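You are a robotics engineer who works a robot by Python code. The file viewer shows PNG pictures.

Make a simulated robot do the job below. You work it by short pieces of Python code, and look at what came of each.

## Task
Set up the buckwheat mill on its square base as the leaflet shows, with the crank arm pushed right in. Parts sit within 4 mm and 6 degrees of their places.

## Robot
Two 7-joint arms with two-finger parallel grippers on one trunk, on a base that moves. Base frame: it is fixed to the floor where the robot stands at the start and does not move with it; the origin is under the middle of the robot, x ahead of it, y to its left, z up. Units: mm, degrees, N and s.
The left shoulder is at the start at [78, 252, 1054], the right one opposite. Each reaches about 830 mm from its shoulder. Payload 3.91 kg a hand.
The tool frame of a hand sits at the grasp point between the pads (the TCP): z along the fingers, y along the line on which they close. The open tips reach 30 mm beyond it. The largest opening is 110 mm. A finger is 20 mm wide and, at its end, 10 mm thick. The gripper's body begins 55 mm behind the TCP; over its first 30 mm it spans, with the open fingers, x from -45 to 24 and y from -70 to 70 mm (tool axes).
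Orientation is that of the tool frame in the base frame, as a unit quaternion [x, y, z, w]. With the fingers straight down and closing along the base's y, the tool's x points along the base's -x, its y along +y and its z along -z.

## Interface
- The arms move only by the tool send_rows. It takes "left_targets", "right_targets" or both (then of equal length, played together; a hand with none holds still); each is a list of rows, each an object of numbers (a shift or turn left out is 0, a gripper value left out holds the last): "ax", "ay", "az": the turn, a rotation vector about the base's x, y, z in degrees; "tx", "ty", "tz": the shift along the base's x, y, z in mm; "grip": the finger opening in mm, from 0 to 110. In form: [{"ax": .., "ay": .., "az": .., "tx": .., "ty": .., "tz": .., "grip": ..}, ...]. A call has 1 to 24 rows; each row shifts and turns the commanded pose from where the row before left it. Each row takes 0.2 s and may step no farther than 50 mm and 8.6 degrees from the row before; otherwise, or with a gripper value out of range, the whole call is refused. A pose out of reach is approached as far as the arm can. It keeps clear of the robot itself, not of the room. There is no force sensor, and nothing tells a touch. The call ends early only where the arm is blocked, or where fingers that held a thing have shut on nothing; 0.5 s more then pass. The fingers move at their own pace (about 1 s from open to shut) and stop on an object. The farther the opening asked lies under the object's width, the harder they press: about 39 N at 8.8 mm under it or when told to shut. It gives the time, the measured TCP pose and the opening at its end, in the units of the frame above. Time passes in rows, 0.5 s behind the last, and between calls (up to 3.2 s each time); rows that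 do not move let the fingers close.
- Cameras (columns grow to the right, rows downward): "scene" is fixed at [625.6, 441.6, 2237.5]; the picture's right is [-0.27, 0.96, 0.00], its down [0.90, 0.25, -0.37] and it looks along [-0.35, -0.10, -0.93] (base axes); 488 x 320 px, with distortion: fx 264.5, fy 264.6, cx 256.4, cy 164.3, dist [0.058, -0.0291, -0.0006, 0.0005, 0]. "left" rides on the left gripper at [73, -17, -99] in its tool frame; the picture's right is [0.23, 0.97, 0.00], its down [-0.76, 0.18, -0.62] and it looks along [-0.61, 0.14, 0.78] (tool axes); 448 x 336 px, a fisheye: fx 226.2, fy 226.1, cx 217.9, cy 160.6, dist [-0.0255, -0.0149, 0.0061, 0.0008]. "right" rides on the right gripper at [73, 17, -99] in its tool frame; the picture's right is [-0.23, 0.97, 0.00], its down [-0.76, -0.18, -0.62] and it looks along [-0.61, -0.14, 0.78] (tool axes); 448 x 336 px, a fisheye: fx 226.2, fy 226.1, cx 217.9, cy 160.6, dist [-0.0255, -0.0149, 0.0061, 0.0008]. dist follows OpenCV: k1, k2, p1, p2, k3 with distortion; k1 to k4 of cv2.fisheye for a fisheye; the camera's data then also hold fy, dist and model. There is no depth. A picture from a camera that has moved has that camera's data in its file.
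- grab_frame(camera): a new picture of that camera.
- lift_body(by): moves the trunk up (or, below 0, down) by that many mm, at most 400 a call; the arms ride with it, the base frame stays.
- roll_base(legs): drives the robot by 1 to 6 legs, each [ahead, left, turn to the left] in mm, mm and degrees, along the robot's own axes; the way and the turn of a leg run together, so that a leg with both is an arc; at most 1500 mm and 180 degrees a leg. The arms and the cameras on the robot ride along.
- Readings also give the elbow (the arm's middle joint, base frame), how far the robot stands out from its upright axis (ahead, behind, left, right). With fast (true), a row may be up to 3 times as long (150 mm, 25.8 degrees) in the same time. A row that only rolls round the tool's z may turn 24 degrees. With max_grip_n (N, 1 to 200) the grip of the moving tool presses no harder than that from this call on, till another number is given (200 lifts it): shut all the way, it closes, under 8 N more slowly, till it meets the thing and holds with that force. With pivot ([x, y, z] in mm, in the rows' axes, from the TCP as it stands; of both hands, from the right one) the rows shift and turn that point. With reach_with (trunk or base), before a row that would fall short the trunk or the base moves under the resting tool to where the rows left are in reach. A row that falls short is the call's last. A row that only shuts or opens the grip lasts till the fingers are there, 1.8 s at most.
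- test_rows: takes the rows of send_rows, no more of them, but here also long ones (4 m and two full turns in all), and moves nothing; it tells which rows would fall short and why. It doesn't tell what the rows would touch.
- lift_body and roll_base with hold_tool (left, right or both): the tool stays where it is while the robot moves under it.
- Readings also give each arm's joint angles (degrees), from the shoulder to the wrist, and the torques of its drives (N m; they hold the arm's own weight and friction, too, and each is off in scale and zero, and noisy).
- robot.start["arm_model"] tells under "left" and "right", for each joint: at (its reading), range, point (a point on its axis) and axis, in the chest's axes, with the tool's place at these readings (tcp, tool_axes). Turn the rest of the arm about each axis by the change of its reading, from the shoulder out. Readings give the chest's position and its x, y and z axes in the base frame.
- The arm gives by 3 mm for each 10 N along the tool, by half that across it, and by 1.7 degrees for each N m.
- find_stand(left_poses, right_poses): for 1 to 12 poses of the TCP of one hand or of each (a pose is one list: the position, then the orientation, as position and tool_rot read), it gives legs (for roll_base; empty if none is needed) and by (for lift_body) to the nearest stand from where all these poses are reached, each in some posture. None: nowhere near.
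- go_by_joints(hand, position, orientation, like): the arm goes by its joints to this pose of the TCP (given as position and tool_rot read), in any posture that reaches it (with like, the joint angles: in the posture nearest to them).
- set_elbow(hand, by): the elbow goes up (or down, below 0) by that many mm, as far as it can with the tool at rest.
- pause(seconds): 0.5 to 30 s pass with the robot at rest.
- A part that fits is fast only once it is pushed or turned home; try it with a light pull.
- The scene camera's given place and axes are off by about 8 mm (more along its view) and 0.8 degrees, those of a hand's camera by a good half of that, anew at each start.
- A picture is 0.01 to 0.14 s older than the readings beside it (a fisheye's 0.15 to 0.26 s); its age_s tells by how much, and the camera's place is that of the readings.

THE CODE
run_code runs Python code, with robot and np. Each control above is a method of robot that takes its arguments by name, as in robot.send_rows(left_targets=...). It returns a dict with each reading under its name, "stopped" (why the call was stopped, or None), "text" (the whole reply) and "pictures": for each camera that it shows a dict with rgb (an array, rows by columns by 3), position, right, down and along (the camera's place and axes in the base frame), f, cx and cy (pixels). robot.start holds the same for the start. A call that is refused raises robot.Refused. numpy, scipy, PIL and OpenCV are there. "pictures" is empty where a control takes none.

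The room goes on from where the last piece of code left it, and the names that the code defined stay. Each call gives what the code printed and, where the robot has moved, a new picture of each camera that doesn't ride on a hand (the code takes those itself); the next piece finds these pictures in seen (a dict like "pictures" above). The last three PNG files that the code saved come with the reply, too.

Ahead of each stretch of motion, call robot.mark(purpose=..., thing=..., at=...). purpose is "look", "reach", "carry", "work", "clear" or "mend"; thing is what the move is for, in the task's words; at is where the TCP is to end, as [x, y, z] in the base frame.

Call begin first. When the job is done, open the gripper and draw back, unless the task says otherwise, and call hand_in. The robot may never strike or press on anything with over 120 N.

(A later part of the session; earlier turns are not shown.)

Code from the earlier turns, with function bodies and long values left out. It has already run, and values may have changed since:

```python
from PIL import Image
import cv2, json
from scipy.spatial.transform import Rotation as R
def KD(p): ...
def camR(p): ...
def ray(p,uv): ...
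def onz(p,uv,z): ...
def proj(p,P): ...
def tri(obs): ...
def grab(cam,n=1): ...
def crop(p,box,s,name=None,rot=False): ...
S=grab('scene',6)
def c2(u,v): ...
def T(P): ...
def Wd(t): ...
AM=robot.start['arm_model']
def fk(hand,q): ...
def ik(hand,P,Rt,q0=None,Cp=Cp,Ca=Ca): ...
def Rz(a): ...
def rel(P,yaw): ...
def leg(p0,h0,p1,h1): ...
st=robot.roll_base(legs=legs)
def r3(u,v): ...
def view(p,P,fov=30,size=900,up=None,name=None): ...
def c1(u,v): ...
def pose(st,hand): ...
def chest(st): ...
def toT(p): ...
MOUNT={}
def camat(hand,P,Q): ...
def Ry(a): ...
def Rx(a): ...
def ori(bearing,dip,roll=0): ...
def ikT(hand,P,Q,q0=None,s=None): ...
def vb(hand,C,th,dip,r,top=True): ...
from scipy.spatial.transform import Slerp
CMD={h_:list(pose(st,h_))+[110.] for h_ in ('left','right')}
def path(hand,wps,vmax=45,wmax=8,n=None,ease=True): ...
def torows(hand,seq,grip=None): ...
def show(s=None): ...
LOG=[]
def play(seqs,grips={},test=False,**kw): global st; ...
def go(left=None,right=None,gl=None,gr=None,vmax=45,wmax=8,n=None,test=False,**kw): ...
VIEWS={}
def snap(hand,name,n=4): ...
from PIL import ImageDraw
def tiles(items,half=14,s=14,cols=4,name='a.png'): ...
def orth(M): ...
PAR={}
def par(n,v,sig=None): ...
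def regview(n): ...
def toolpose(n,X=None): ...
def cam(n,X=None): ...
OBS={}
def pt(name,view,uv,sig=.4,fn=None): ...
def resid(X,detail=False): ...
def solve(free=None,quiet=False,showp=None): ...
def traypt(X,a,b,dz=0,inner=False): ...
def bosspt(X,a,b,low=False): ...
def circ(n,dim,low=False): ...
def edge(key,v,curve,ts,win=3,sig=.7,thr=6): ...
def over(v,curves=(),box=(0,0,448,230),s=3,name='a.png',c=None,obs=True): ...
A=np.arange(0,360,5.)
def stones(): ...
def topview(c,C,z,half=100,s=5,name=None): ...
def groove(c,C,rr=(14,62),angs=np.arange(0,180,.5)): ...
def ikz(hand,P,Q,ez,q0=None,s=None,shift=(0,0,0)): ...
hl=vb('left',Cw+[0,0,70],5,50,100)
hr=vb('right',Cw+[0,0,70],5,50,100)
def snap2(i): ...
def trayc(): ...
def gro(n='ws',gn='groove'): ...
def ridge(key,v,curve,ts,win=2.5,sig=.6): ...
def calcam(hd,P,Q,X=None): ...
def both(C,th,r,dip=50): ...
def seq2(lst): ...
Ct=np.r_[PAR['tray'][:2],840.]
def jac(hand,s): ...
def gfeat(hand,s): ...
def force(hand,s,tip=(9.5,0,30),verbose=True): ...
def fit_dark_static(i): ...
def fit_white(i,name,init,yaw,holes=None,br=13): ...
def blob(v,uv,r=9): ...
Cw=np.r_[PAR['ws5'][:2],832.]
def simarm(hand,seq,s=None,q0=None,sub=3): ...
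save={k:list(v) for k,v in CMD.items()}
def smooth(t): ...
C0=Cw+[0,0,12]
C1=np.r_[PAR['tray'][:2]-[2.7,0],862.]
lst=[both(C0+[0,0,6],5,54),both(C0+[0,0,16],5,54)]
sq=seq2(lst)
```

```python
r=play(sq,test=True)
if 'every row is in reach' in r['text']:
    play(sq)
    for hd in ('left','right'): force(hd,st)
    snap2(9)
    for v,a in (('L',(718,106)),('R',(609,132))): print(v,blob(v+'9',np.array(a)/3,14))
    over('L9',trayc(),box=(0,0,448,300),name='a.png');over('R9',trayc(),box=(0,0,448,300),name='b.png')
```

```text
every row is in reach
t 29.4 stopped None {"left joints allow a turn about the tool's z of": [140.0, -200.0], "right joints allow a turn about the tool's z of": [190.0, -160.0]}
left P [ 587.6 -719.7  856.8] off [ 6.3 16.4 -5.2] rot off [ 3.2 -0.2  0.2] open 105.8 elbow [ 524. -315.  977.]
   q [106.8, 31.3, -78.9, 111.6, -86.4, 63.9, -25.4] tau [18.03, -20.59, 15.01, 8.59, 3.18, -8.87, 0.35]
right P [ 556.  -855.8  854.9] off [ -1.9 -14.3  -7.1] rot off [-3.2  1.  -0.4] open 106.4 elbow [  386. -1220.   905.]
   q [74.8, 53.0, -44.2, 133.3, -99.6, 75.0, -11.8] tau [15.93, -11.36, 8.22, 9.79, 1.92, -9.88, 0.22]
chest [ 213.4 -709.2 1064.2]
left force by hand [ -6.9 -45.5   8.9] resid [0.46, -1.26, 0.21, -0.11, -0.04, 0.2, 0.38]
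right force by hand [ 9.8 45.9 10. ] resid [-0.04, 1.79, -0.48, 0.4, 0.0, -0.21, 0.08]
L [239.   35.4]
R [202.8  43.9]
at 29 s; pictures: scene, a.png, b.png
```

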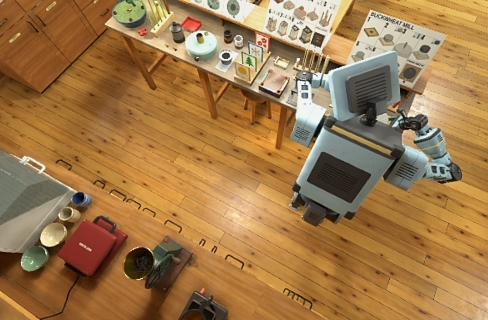

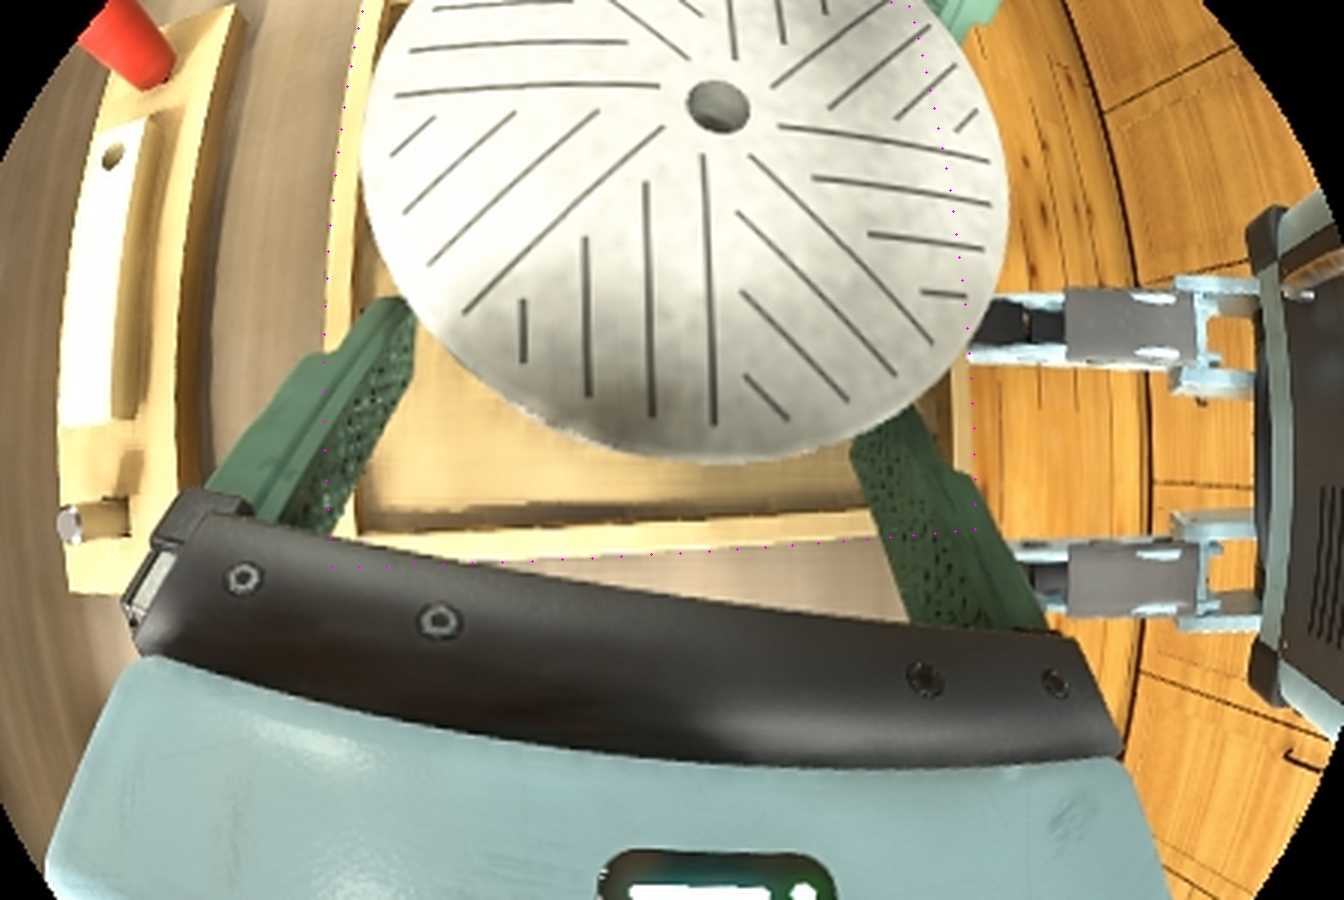

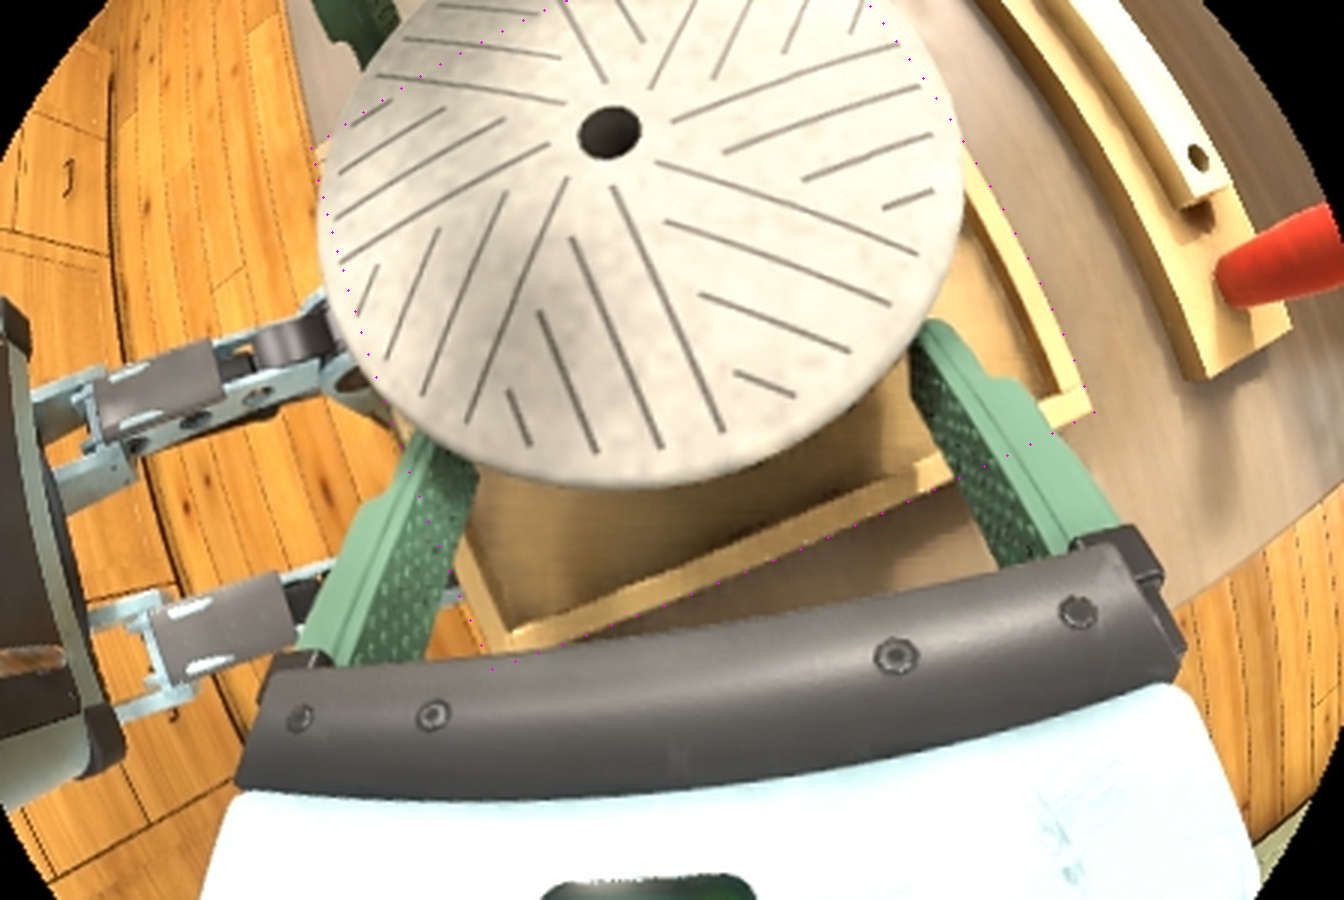

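```python
BODY={'left':np.array([(0,336),(14,275),(42,222),(35,198),(55,160),(80,163),(110,177),(180,192),(255,201),(310,207),(358,208),(376,248),(396,290),(400,336)]),
      'right':np.array([(60,336),(75,255),(86,216),(110,216),(150,219),(230,210),(300,196),(345,184),(382,172),(400,215),(398,235),(420,290),(430,336)])}
def occl(v,hulls=(),grow=3):
    p=VIEWS[v];hd=p['hand'];m=np.zeros((336,448),np.uint8);cv2.fillPoly(m,[BODY[hd].astype(np.int32)],1)
    c0=calcam(hd,np.zeros(3),R.identity());w=p['open']/2
    for sy in (-1,1):
        for z0,z1,t in ((-3,30,10.5),(-55,-2,16)):
            uv=proj(c0,[[x,sy*(w+y),z] for x in (-10,10) for y in (0,t) for z in (z0,z1)])
            cv2.fillConvexPoly(m,cv2.convexHull(uv.round().astype(np.int32)),1)
    for H_ in hulls: cv2.fillConvexPoly(m,cv2.convexHull(proj(cam(v),H_).round().astype(np.int32)),1)
    g=np.mgrid[0:336,0:448];m[np.hypot(g[1]-218,g[0]-161)>232]=1
    return cv2.dilate(m,cv2.getStructuringElement(cv2.MORPH_ELLIPSE,(2*grow+1,2*grow+1)))
def vis(v,curve,ts,mask):
    ts=np.array(ts,float);uv=proj(cam(v),curve(PAR,ts)).round().astype(int)
    ok=(uv[:,0]>2)&(uv[:,0]<445)&(uv[:,1]>2)&(uv[:,1]<333);ok[ok]=mask[uv[ok,1],uv[ok,0]]==0
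    return ts[ok]
def cyl(n,dim): return np.vstack([circ(n,dim)(PAR,A),circ(n,dim,True)(PAR,A)])
def tray_edges(v,hulls,win=2.5,sides='FBLR'):
    m=occl(v,hulls)
    for k,cv in dict(F=lambda X,t:traypt(X,-1,t),B=lambda X,t:traypt(X,1,t),L=lambda X,t:traypt(X,t,1),R=lambda X,t:traypt(X,t,-1)).items():
        OBS.pop(('tray'+k,v),None)
        ts=vis(v,cv,np.linspace(-.95,.95,20),m)
        if k in sides and len(ts): edge('tray'+k,v,cv,ts,win)
fit_white(9,'ws9',np.r_[PAR['tray'][:2],866],0,((718,106),(609,132)),14)
pt('chole','L9',blob('L9',np.array([112,157])/3,6),.5);pt('chole','R9',blob('R9',np.array([1198,157])/3,6),.5)
for it_ in range(2):
    for v in ('L9','R9'): tray_edges(v,[cyl('ws9','wdim')])
    solve(quiet=it_==0,showp=['m_left','m_right','k_left','k_right','ws','wdim','ds','ddim','tray','tdim','boss','ws9','gws9','v_L9','v_R9','chole'])
over('L9',trayc(),name='a.png');over('R9',trayc(),name='b.png')
```

```text
ws9 [572.09, -788.19, 864.95, -0.54, 0.32] +- [0.5, 0.6, 0.7, 0.4, 0.2]
gws9 [-0.31] +- [0.1]
v_L9 [-0.23, 0.39, -0.55, 0.01, -0.01, -0.02] +- [0.5, 0.6, 0.6, 0.1, 0.1, 0.1]
v_R9 [0.23, -0.39, 0.55, 0.01, 0.0, 0.01] +- [0.5, 0.6, 0.6, 0.1, 0.1, 0.1]
big: {('dlow', 'L6'): 1.6, ('dlow', 'L7'): 1.6}
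m_left [-1.19, 0.67, -3.34, -0.6, 0.44, 0.43] +- [0.5, 0.3, 0.7, 0.2, 0.2, 0.1]
m_right [4.46, -2.64, -3.39, 0.36, 0.95, 0.5] +- [0.5, 0.3, 0.7, 0.1, 0.2, 0.1]
ws [546.87, -553.78, 843.67] +- [0.3, 0.3, 0.7]
wdim [68.94, 52.29] +- [0.2, 0.8]
ds [716.54, -553.44, 842.23] +- [0.5, 0.3, 0.8]
ddim [69.15, 50.36] +- [0.2, 0.5]
chole [752.89, -826.88, 810.33] +- [1.0, 0.6, 1.2]
tray [572.49, -788.96, 804.29, -0.06] +- [0.4, 0.4, 0.8, 0.1]
tdim [94.98, 7.0, 24.97] +- [0.2, 5.0, 2.5]
boss [19.14, -2.68, 7.91] +- [0.2, 0.9, 1.2]
k_left [-0.23, -0.21, 0.42] +- [0.2, 0.7, 0.6]
k_right [-0.32, 0.1, -0.05] +- [0.2, 0.6, 0.6]
v_L9 [-0.42, 0.02, -0.26, 0.02, 0.01, -0.02] +- [0.4, 0.4, 0.5, 0.1, 0.1, 0.1]
v_R9 [0.12, -0.12, 0.44, 0.01, 0.01, -0.02] +- [0.4, 0.4, 0.5, 0.1, 0.1, 0.1]
ws9 [571.91, -788.29, 865.49, -0.57, 0.27] +- [0.4, 0.4, 0.7, 0.4, 0.2]
gws9 [-0.27] +- [0.2]
big: {('prior', 'm_right'): 1.4, ('dlow', 'L6'): 1.6, ('dlow', 'L7'): 1.6, ('trayF', 'R9'): 2.3}
at 29 s; pictures: a.png, b.png
```

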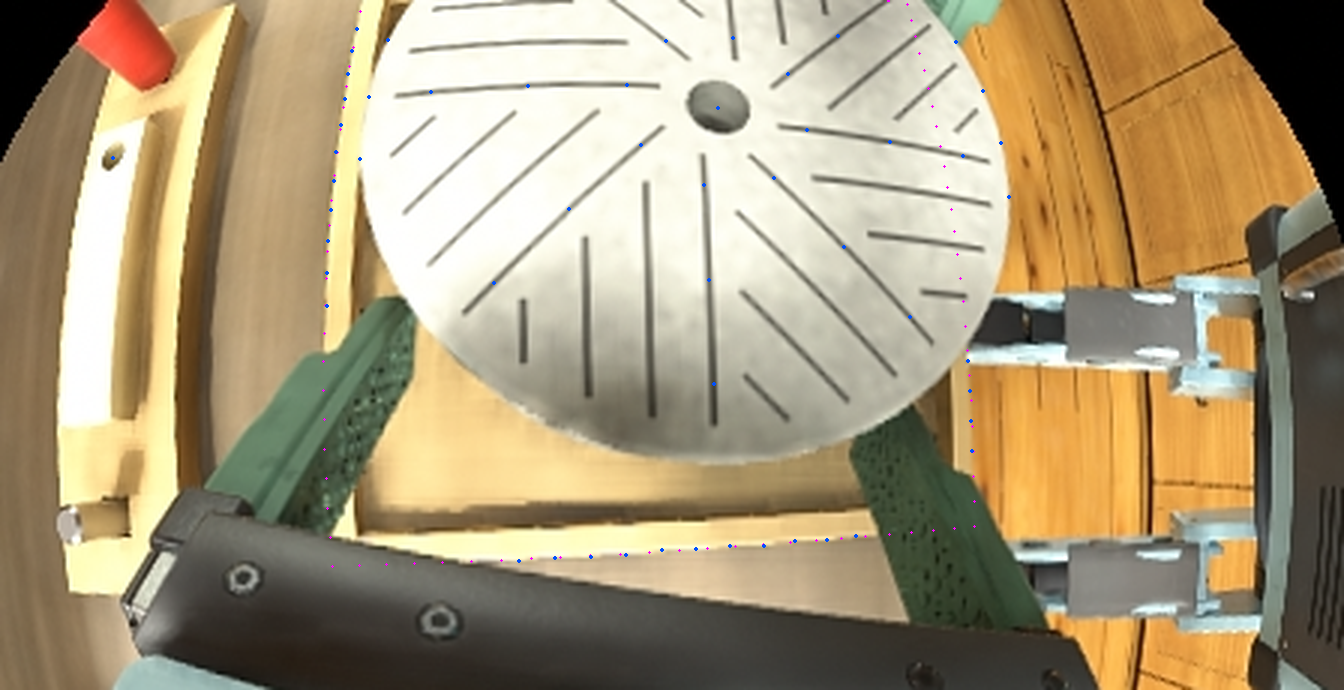

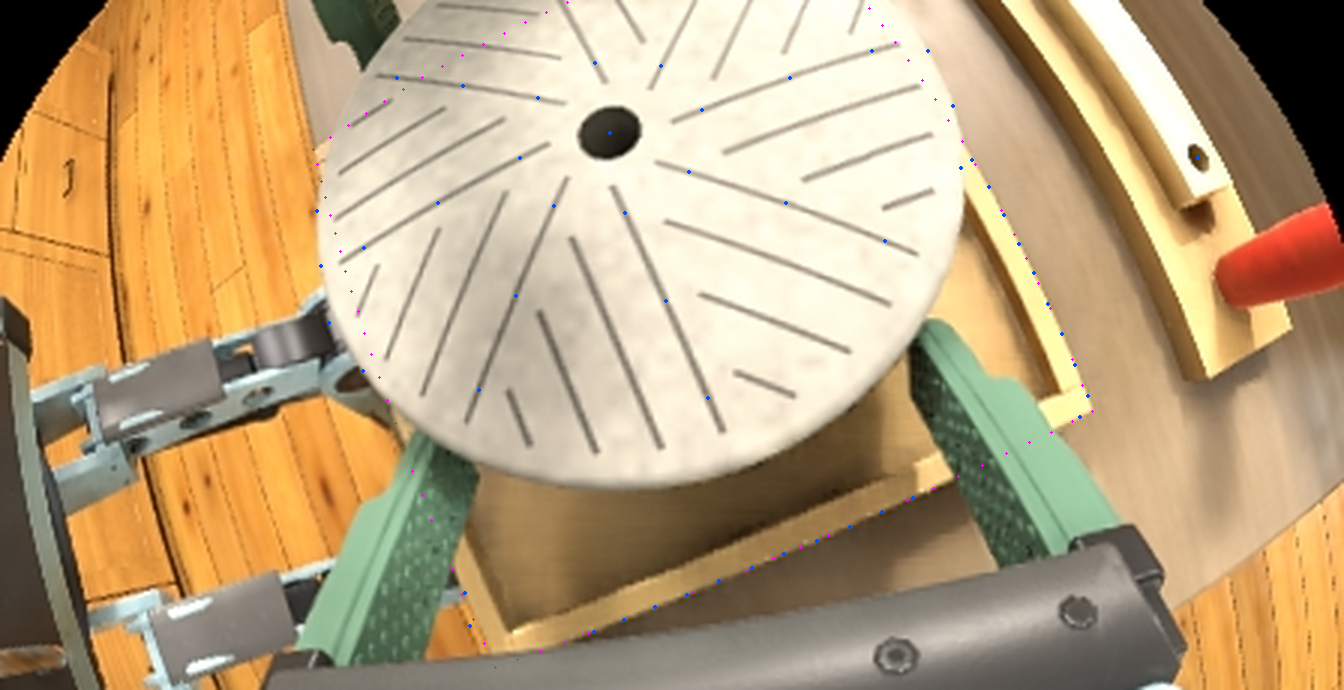

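```python
C2=C1+[.6,-.7,0]
play(seq2([both(C2+[du,0,-dz],-12.3,54) for du,dz in ((0,3),(0,7),(0,11),(0,14),(0,17),(0,20),(.8,22),(1.5,24))]))
for hd in ('left','right'): force(hd,st)
snap2(10)
fit_white(10,'ws10',np.r_[PAR['tray'][:2],848],0,((718,106),(609,132)),14)
for v in ('L10','R10'): tray_edges(v,[cyl('ws10','wdim')])
solve(['ws10','gws10','v_L10','v_R10'])
over('L10',trayc(),name='a.png');over('R10',trayc(),name='b.png')
```

```text
t 31.2 stopped None {"left joints allow a turn about the tool's z of": [140.0, -200.0], "right joints allow a turn about the tool's z of": [190.0, -160.0]}
left P [ 588.2 -720.7  837.3] off [ 5.  16.  -0.7] rot off [ 2.8 -0.4  0.2] open 105.8 elbow [ 521. -315.  965.]
   q [104.5, 31.3, -79.8, 110.7, -88.1, 62.1, -27.1] tau [14.32, -19.46, 12.34, 8.34, 2.79, -7.91, 0.26]
right P [ 556.4 -857.2  836. ] off [ -3.8 -14.9  -2. ] rot off [-2.8  0.4 -0.7] open 106.3 elbow [  373. -1218.   900.]
   q [71.9, 53.5, -45.0, 132.3, -101.9, 72.4, -14.2] tau [12.49, -10.35, 5.92, 9.03, 1.74, -8.76, 0.12]
chest [ 212.2 -708.7 1064.8]
left force by hand [ -6.  -45.3   1.6] resid [-0.68, -0.52, 0.49, -0.26, 0.01, 0.11, 0.28]
right force by hand [11.3 45.9  1.1] resid [-0.84, 2.13, -0.24, 0.03, 0.05, -0.29, -0.03]
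ws10 [572.58, -789.45, 846.99, 0.13, -0.37] +- [0.6, 0.5, 0.6, 0.4, 0.2]
gws10 [-0.29] +- [0.1]
v_L10 [-0.65, 0.18, 0.05, 0.0, -0.02, -0.05] +- [0.6, 0.5, 0.6, 0.1, 0.1, 0.1]
v_R10 [0.65, -0.18, -0.05, -0.0, 0.02, 0.03] +- [0.6, 0.5, 0.6, 0.1, 0.1, 0.1]
big: {('prior', 'm_right'): 1.4, ('dlow', 'L6'): 1.6, ('dlow', 'L7'): 1.6, ('trayF', 'R9'): 2.3}
ws10 [572.54, -789.57, 846.05, -0.01, -0.3] +- [0.2, 0.2, 0.3, 0.4, 0.2]
gws10 [-0.31] +- [0.1]
v_L10 [-0.5, 0.57, -0.15, 0.04, -0.04, -0.05] +- [0.2, 0.2, 0.3, 0.1, 0.1, 0.1]
v_R10 [0.56, -0.43, -0.76, -0.07, 0.02, 0.0] +- [0.2, 0.2, 0.3, 0.1, 0.1, 0.1]
big: {('prior', 'm_right'): 1.4, ('dlow', 'L6'): 1.6, ('dlow', 'L7'): 1.6, ('trayF', 'R9'): 2.3, ('ws10', 'L10'): 1.4}
at 31 s; pictures: scene, a.png, b.png
```

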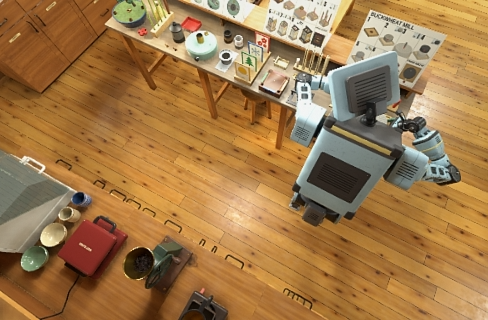

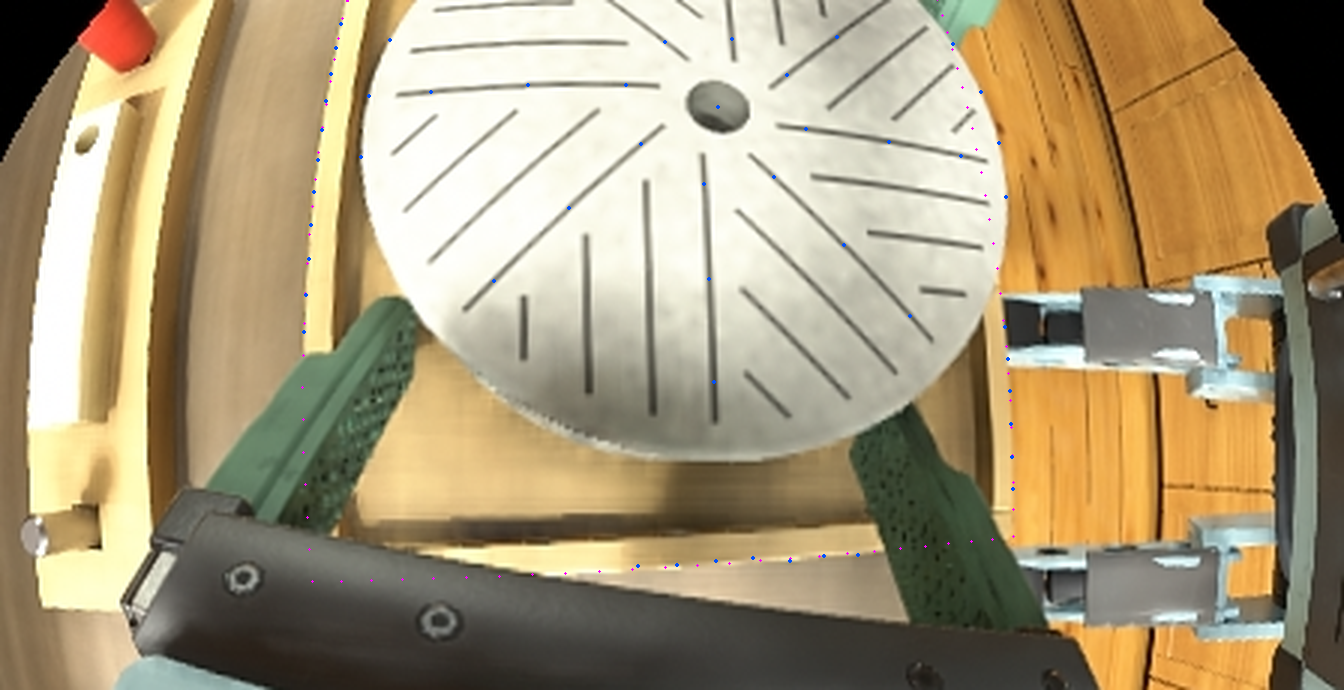

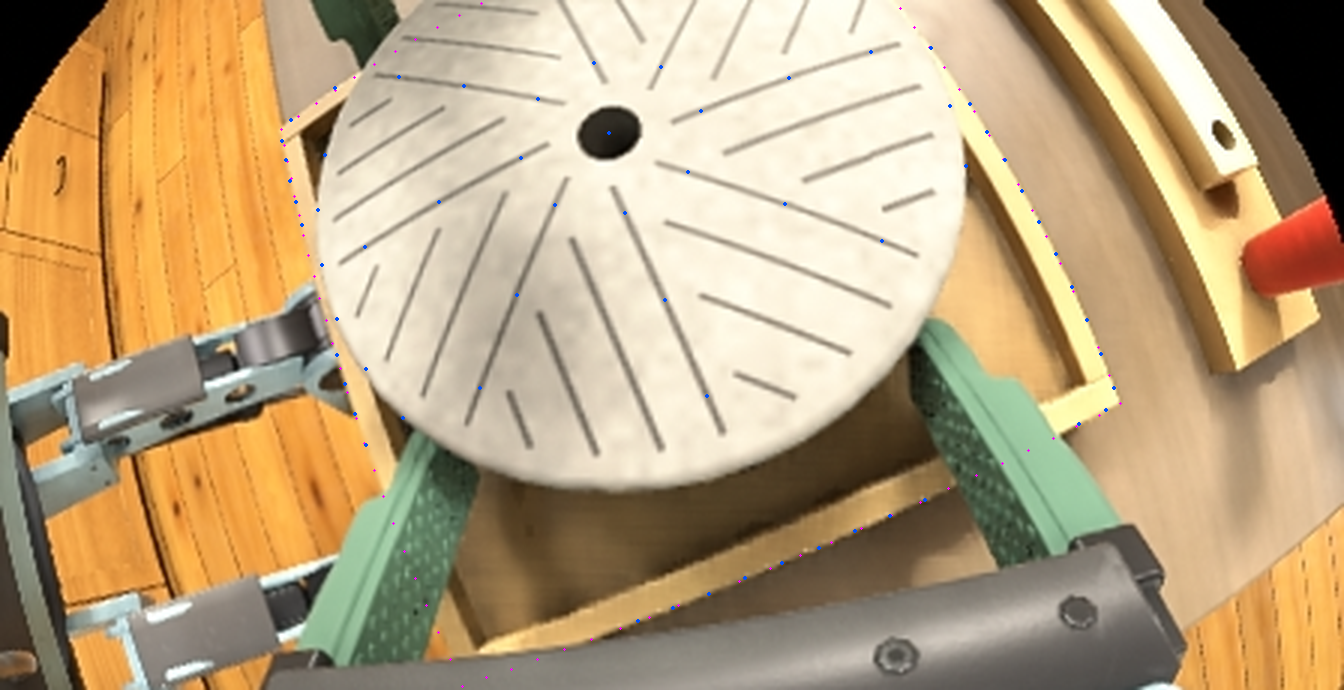

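```python
def multi(items,fov,size=450,cols=3,name='a.png',up=None,marks=None,width=None):
    vs=[]
    for v,P_ in items:
        c=cam(v);f=fov if width is None else 2*np.degrees(np.arctan(width/2/np.linalg.norm(np.array(P_)-c['position'])))
        vs.append(view(c,P_,f,size,up))
    rows=(len(vs)+cols-1)//cols;out=Image.new('RGB',(size*cols,size*rows))
    for i,q in enumerate(vs):
        im=Image.fromarray(q['rgb']);d=ImageDraw.Draw(im);d.text((4,4),items[i][0],fill=(0,0,255))
        if marks is not None:
            for x,y in proj(q,np.atleast_2d(marks)): d.ellipse([x-1,y-1,x+1,y+1],fill=(0,90,255))
        out.paste(im,(size*(i%cols),size*(i//cols)))
    out.save(name);cs=[cam(v) for v,_ in items]
    def back(x,y):
        i=int(y//size)*cols+int(x//size);return items[i][0],proj(cs[i],vs[i]['position']+100*ray(vs[i],[x%size,y%size]))
    return back
bk=multi([(v,(753,-717,812)) for v in ('R3','R5','R7','L9','L10')],0,width=60)
bk2=multi([(v,(753,-868,835)) for v in ('R1','L1','R2','R9','R10','L9')],0,width=110,name='b.png')
bk3=multi([(v,(753,-790,805)) for v in ('L9','L10','R9','R1')],0,size=650,cols=2,width=130,name='c.png')
```

```text
at 31 s; pictures: a.png, b.png, c.png
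```

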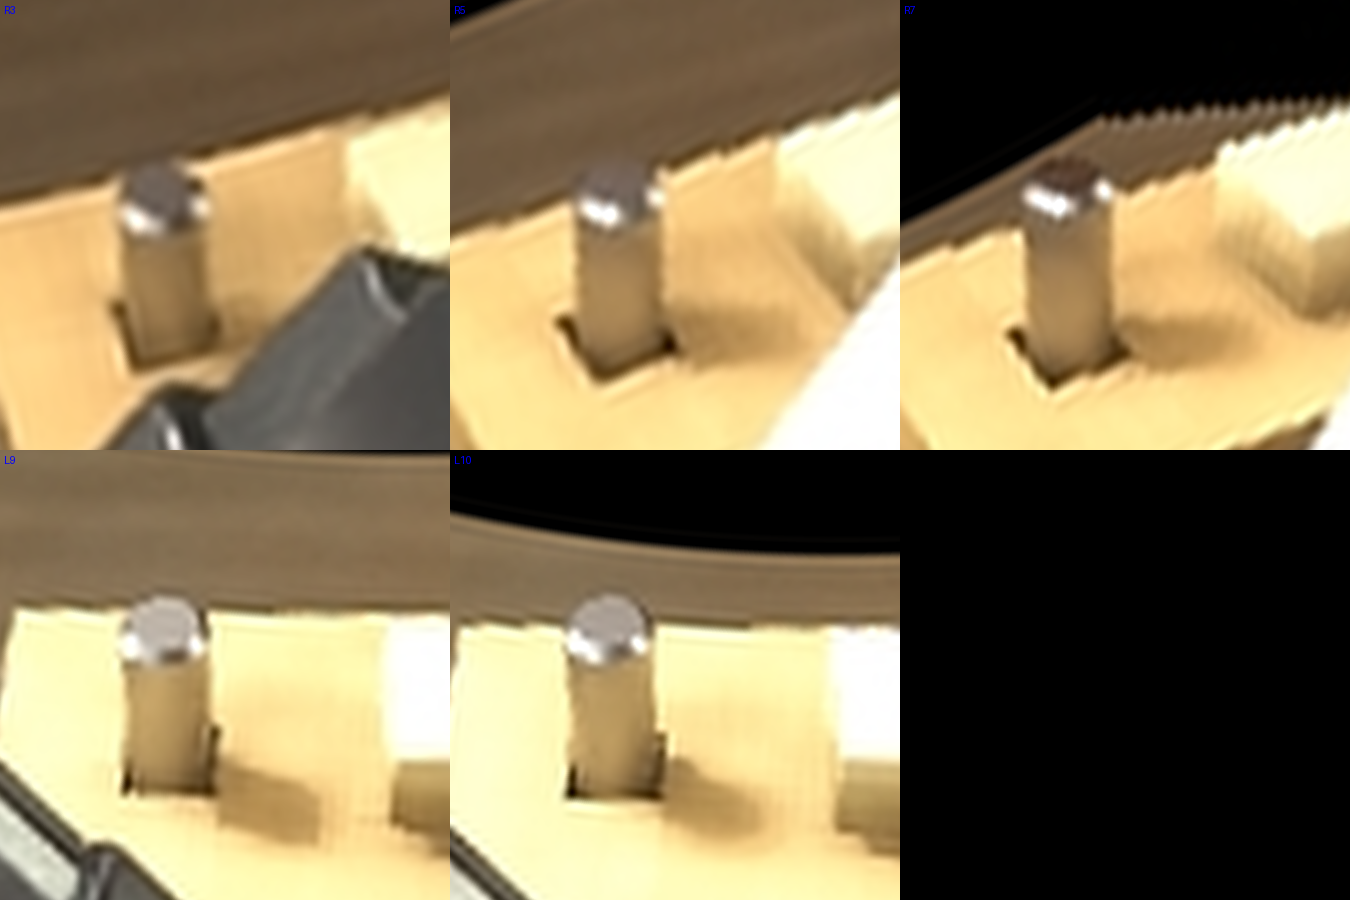

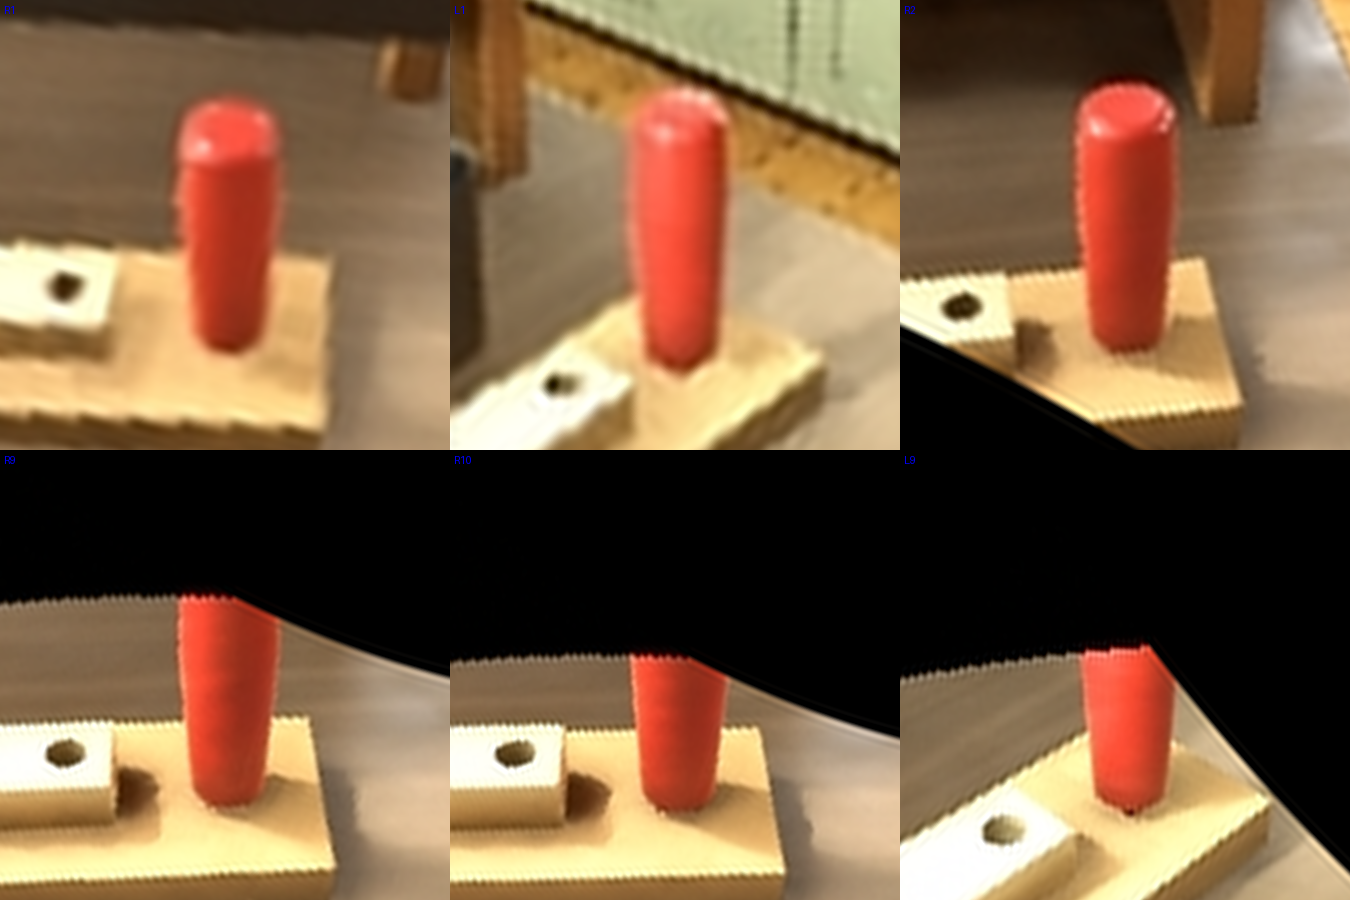

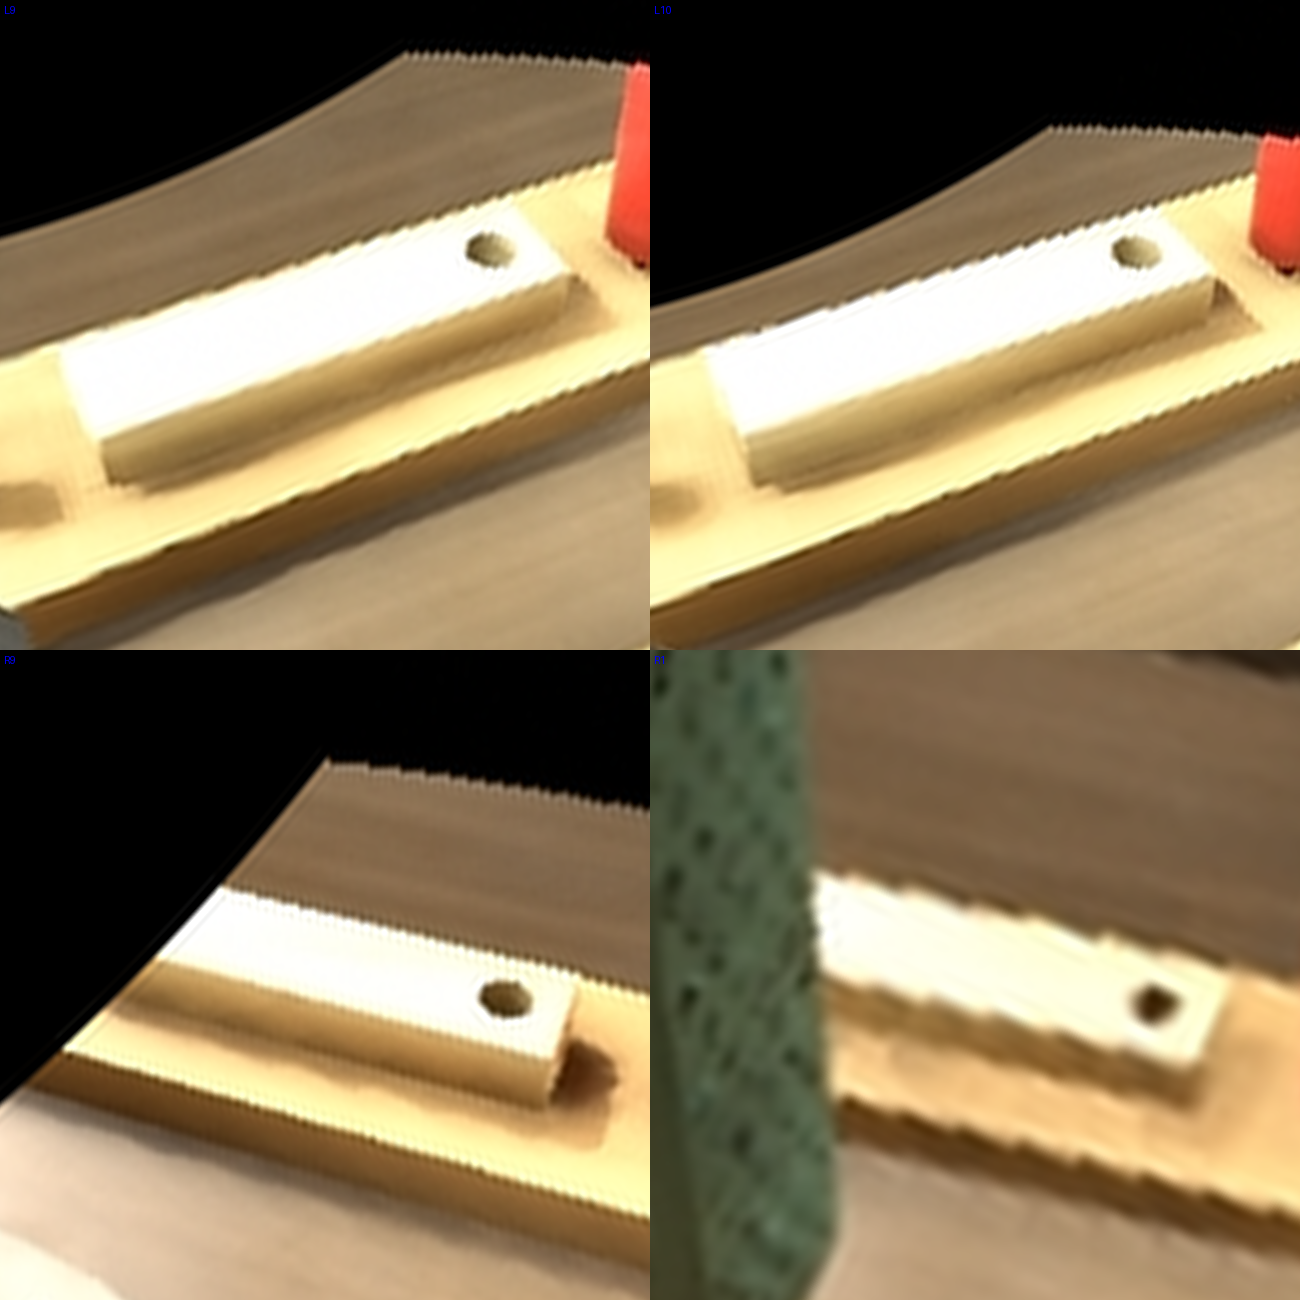

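```python
par('pin',[753,-709,828]);par('rack',[753,-709,797,6.5]);par('crank',[753,-790,811,0]);par('cdim',[11,48,14]);par('rackFR',[727,-893,797])
def add(name,b,xys,fn=None,sig=.5):
    for xy in xys:
        v,uv=b(*xy);pt(name,v,uv,sig,fn)
add('pin',bk,[(163,188),(618,186),(1067,178),(162,621),(608,618)])
for k,ab,xys in (('FL',(-1,1),[(133,370),(598,383),(1051,392),(123,796),(566,799)]),('FR',(-1,-1),[(680,349),(1130,351),(216,794),(666,799)]),('BL',(1,1),[(110,303),(555,320),(1005,333)]),('BR',(1,-1),[(221,727),(667,733)])):
    add('sq'+k,bk,xys,lambda X,ab=ab:(X['rack'][:3]+np.r_[ab,0]*X['rack'][3])[None])
def crankpt(X,a,b,low=0): return (X['crank'][:3]+Rz(X['crank'][3]).apply([a*X['cdim'][0],b*X['cdim'][1],-low*X['cdim'][2]]))[None]
for k,ab,b,xys in (('FL',(-1,1,0),bk3,[(101,440),(746,436)]),('FL',(-1,1,0),bk,[(858,246),(1308,240)]),('BL',(1,1,0),bk,[(777,138),(1218,147)]),('FR',(-1,-1,0),bk3,[(568,273),(1214,277),(556,1062),(1197,1070)]),('BL',(1,1,0),bk3,[(57,348),(702,350)]),('BR',(1,-1,0),bk3,[(513,205),(581,975),(1233,968)]),('FLl',(-1,1,1),bk3,[(108,483),(751,486)]),('FRl',(-1,-1,1),bk3,[(564,305),(1210,315),(547,1108)])):
    add('cr'+k,b,xys,lambda X,ab=ab:crankpt(X,*ab))
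add('htop',bk2,[(229,124),(680,108),(1126,104)])
add('rackFR',bk2,[(327,428),(1243,405),(334,868),(786,870),(1272,802)])
add('chole',bk2,[(961,306),(515,753)]);add('chole',bk3,[(1137,252)])
for k in (('dlow','L6'),('dlow','L7'),('trayF','R9')): OBS.pop(k)
solve(showp=['m_left','m_right','k_left','k_right','wdim','ds','ddim','tray','ws10','gws10','chole','pin','rack','crank','cdim','htop','rackFR','shelfT','shelfB','lBR','l4'])
c=cam('R2')
for z,pts in ((PAR['shelfT'][2],[(1180,652),(900,840),(600,963),(380,1003)]),):
    for xy in pts: print(onz(c,r3(*xy),z))
view(c,(820,-760,905),70,1200,name='a.png');
```

```text
m_left [-0.68, 0.65, -4.09, -0.55, 0.43, 0.47] +- [0.5, 0.3, 0.7, 0.2, 0.2, 0.1]
m_right [5.02, -2.55, -4.16, 0.3, 0.9, 0.47] +- [0.5, 0.3, 0.7, 0.1, 0.2, 0.1]
wdim [69.04, 52.21] +- [0.2, 0.8]
ds [716.75, -553.55, 842.71] +- [0.5, 0.3, 0.8]
ddim [69.17, 50.57] +- [0.2, 0.5]
chole [752.91, -826.86, 811.46] +- [0.8, 0.5, 0.9]
htop [752.62, -868.85, 869.9] +- [1.7, 0.7, 1.6]
tray [572.6, -789.04, 805.25, -0.04] +- [0.3, 0.3, 0.7, 0.1]
lBR [824.81, -896.87, 914.88] +- [3.9, 1.9, 2.3]
l4 [954.76, -798.56, 1136.92] +- [4.5, 1.7, 1.7]
shelfT [829.91, -970.66, 906.53] +- [5.2, 3.2, 2.9]
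shelfB [820.77, -965.69, 895.52] +- [4.8, 3.0, 3.0]
k_left [-0.16, -0.31, 0.21] +- [0.2, 0.7, 0.6]
k_right [-0.19, 0.41, -0.14] +- [0.2, 0.6, 0.5]
ws10 [572.64, -789.66, 846.99, 0.03, -0.38] +- [0.4, 0.3, 0.7, 0.4, 0.2]
gws10 [-0.33] +- [0.2]
pin [752.47, -708.7, 823.57] +- [1.1, 0.4, 1.2]
rack [753.72, -709.18, 794.03, 6.56] +- [0.9, 0.4, 1.2, 0.1]
crank [753.01, -789.14, 810.39, 0.33] +- [0.7, 0.4, 0.9, 0.3]
cdim [12.12, 50.13, 12.1] +- [0.2, 0.2, 0.6]
rackFR [724.62, -894.31, 795.86] +- [1.0, 0.6, 1.3]
big: {('prior', 'm_right'): 1.3, ('prior', 'fing'): 1.4, ('sqFR', 'R7'): 1.4, ('crFR', 'L10'): 1.3, ('crBR', 'L9'): 1.8, ('crFLl', 'L10'): 1.5, ('crFRl', 'L9'): 1.9}
[ 828.1 -970.   906.5]
[ 815.6 -787.   906.5]
[ 807.3 -597.8  906.5]
[ 816.6 -369.2  906.5]
at 31 s; pictures: a.png
```

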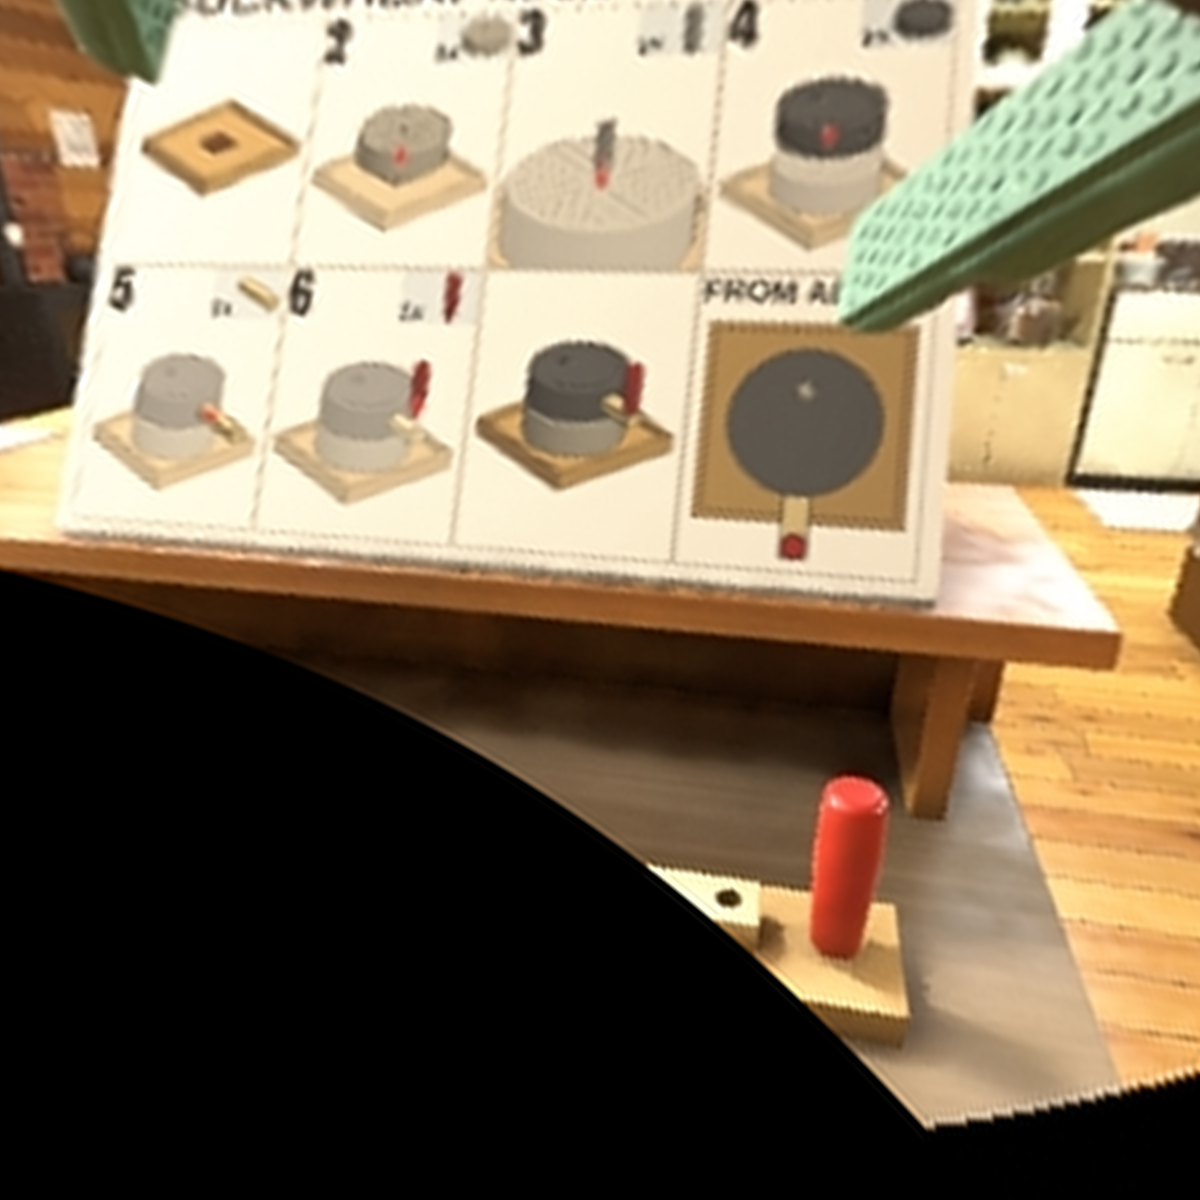

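```python
from scipy.spatial import cKDTree
def boxpts(x,y,z,d=8):
    g=np.meshgrid(*[np.linspace(a,b,max(2,int(abs(b-a)/d)+1)) for a,b in (x,y,z)]);return np.stack([k.ravel() for k in g],1)
def handpts(hd,P_,Q_,w):
    pts=[boxpts((-45,24),(-56,56),(-115,-55)),boxpts((-45,45),(-45,45),(-230,-115),15),MOUNT[hd][0]+boxpts((-15,30),(-22,22),(-35,12),12)]
    for sy in (-1,1):
        pts+=[boxpts((-10,10),(sy*w/2,sy*(w/2+10)),(-3,30),5),boxpts((-10,10),(sy*w/2,sy*(w/2+16)),(-55,-3),6),boxpts((-18,18),(sy*w/2,sy*(w/2+16)),(-80,-52))]
    return P_+Q_.apply(np.vstack(pts))
def sdbox(p,lo,hi):
    q=np.maximum(np.array(lo)-p,p-np.array(hi));return np.linalg.norm(np.maximum(q,0),axis=1)+np.minimum(q.max(1),0)
def sdcyl(p,c,r,z0,z1):
    q=np.c_[np.hypot(p[:,0]-c[0],p[:,1]-c[1])-r,np.maximum(z0-p[:,2],p[:,2]-z1)];return np.linalg.norm(np.maximum(q,0),axis=1)+np.minimum(q.max(1),0)
OB={'table':lambda p:sdbox(p,(463,-975,740),(930,1200,780)),'shelf':lambda p:sdbox(p,(810,-972,890),(1000,1200,912)),
 'leaflet':lambda p:np.maximum(-((p[:,0]-820)*.866-(p[:,2]-912)*.5),912-p[:,2]),
 'posts':lambda p:sdbox(p,(758,-380,780),(790,-190,940)),'postbase':lambda p:sdbox(p,(750,-392,780),(795,-180,805)),'roof':lambda p:sdbox(p,(540,-392,780),(562,-245,848)),'box':lambda p:sdbox(p,(485,-192,780),(640,-40,840)),
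 'tray':lambda p:sdbox(p,(477,-885,780),(668,-693,805)),'rack':lambda p:sdbox(p,(724,-895,780),(782,-683,796)),'crank':lambda p:sdbox(p,(741,-840,796),(766,-738,811)),
 'handle':lambda p:sdcyl(p,(753,-869),12,796,870),'pin':lambda p:sdcyl(p,(753,-709),6,796,824),
 'white':lambda p:sdcyl(p,(572.6,-789.6),70,795,847),'dark':lambda p:sdcyl(p,(716.7,-553.5),70,791,843)}
def check(seqs,grips={},lim=45,arms=True):
    res={};n=len(next(iter(seqs.values())));hp={}
    for hd in ('left','right'):
        sq_=seqs.get(hd,[tuple(CMD[hd][:2])]*n);g=grips.get(hd);g=[CMD[hd][2]]*n if g is None else (g if np.ndim(g) else [g]*n)
        full=[]
        for i in range(n):
            a=sq_[i-1] if i else pose(st,hd)
            if i: full.append(((a[0]+sq_[i][0])/2,R.concatenate([a[1],sq_[i][1]]).mean(),g[max(i-2,0)],i-.5))
            full.append((*sq_[i],g[max(i-1,0)] if i<n-1 else g[-1],i))
        hp[hd]=[(handpts(hd,*f[:3]),f[3]) for f in full]
        for p,i in hp[hd]:
            for k,f in OB.items(): res[hd,k]=min(res.get((hd,k),(1e9,0)),(round(float(f(p).min())),i))
        if hd in seqs and arms:
            o=simarm(hd,sq_)
            for i,(q,el,wr,e) in enumerate(o):
                p=np.linspace(el,wr,8);rad=np.linspace(70,52,8)
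                for k,f in OB.items(): res[hd+' arm',k]=min(res.get((hd+' arm',k),(1e9,0)),(round(float((f(p)-rad).min())),i))
            print(hd,'end q',o[-1][0].round(),'elbow',o[-1][1].round(),'ik err',round(max(x[3] for x in o),1))
    res['hands']=min((round(float(cKDTree(a).query(b)[0].min())),i) for (a,i),(b,_) in zip(hp['left'],hp['right']))
    print({k:v for k,v in res.items() if v[0]<lim or k=='hands'})
from scipy.interpolate import PchipInterpolator
def spline(keys,n=None,vmax=42,wmax=7.6,ein=True,eout=True):
    """smooth path through poses keys[0..]; returns the poses after keys[0]"""
    Ps=np.array([k[0] for k in keys],float);Qs=R.concatenate([k[1] for k in keys])
    d=[max(np.linalg.norm(Ps[i+1]-Ps[i])/vmax,np.degrees((Qs[i+1]*Qs[i].inv()).magnitude())/wmax,1e-3) for i in range(len(keys)-1)]
    s=np.r_[0,np.cumsum(d)];n=n or int(np.ceil(s[-1]+.4*ein+.5*eout));w=np.ones(n)
    if n>2:
        if ein: w[0]=.6
        if eout: w[-1]=.5
    t=np.minimum(np.cumsum(w)/w.sum()*s[-1],s[-1]);P_=PchipInterpolator(s,Ps)(t);Q_=Slerp(s,Qs)(t)
    return [(P_[i],Q_[i]) for i in range(n)]
C3=C2+[1.5,0,-24]
rel_=seq2([both(C3+[0,0,dz],-12.3,r) for dz,r in ((0,59),(0,66),(0,74),(6,84))])
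Qp=ori(55,50,180);PINT=np.array([.5,0,17.7]);pin0=np.array([752.8,-708.9,824])
Pp=pin0-Qp.apply(PINT)
rs=spline([rel_['right'][-1],(np.array([556,-876,890.]),ori(75,50,180)),(np.array([640,-815,900.]),ori(65,50,180)),(np.array([725,-738,892.]),Qp),(Pp+[0,0,32],Qp)],ein=False)
Lw=vb('left',(572,-789.6,905),0,50,130)
ls=spline([rel_['left'][-1],Lw],n=4,ein=False);ls+=[Lw]*(len(rs)-4)
sq={'left':rel_['left']+ls,'right':rel_['right']+rs}
gr={'left':110,'right':[110]*6+[40]*(len(rs)-2)}
print(len(sq['left']),Pp);check(sq,gr);r=play(sq,gr,test=True)
```

```text
12 [ 746.1 -718.5  837.2]
left end q [108.  45. -74. 125. -87.  61. -12.] elbow [ 486. -246.  998.] ik err 0.0
right end q [  92.   20.  -55.   96. -122.   74.    5.] elbow [  509. -1054.   905.] ik err 0.0
{('left', 'table'): (29, 0), ('left', 'tray'): (4, 0), ('left', 'white'): (-7, 0), ('left', 'dark'): (43, 3), ('left arm', 'roof'): (42, 0), ('right', 'table'): (29, 0), ('right', 'shelf'): (31, 11), ('right', 'leaflet'): (27, 10.5), ('right', 'tray'): (4, 0), ('right', 'rack'): (44, 11), ('right', 'crank'): (33, 11), ('right', 'pin'): (21, 11), ('right', 'white'): (-7, 0), 'hands': (55, 11)}
every row is in reach
at 31 s; pictures: scene
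```

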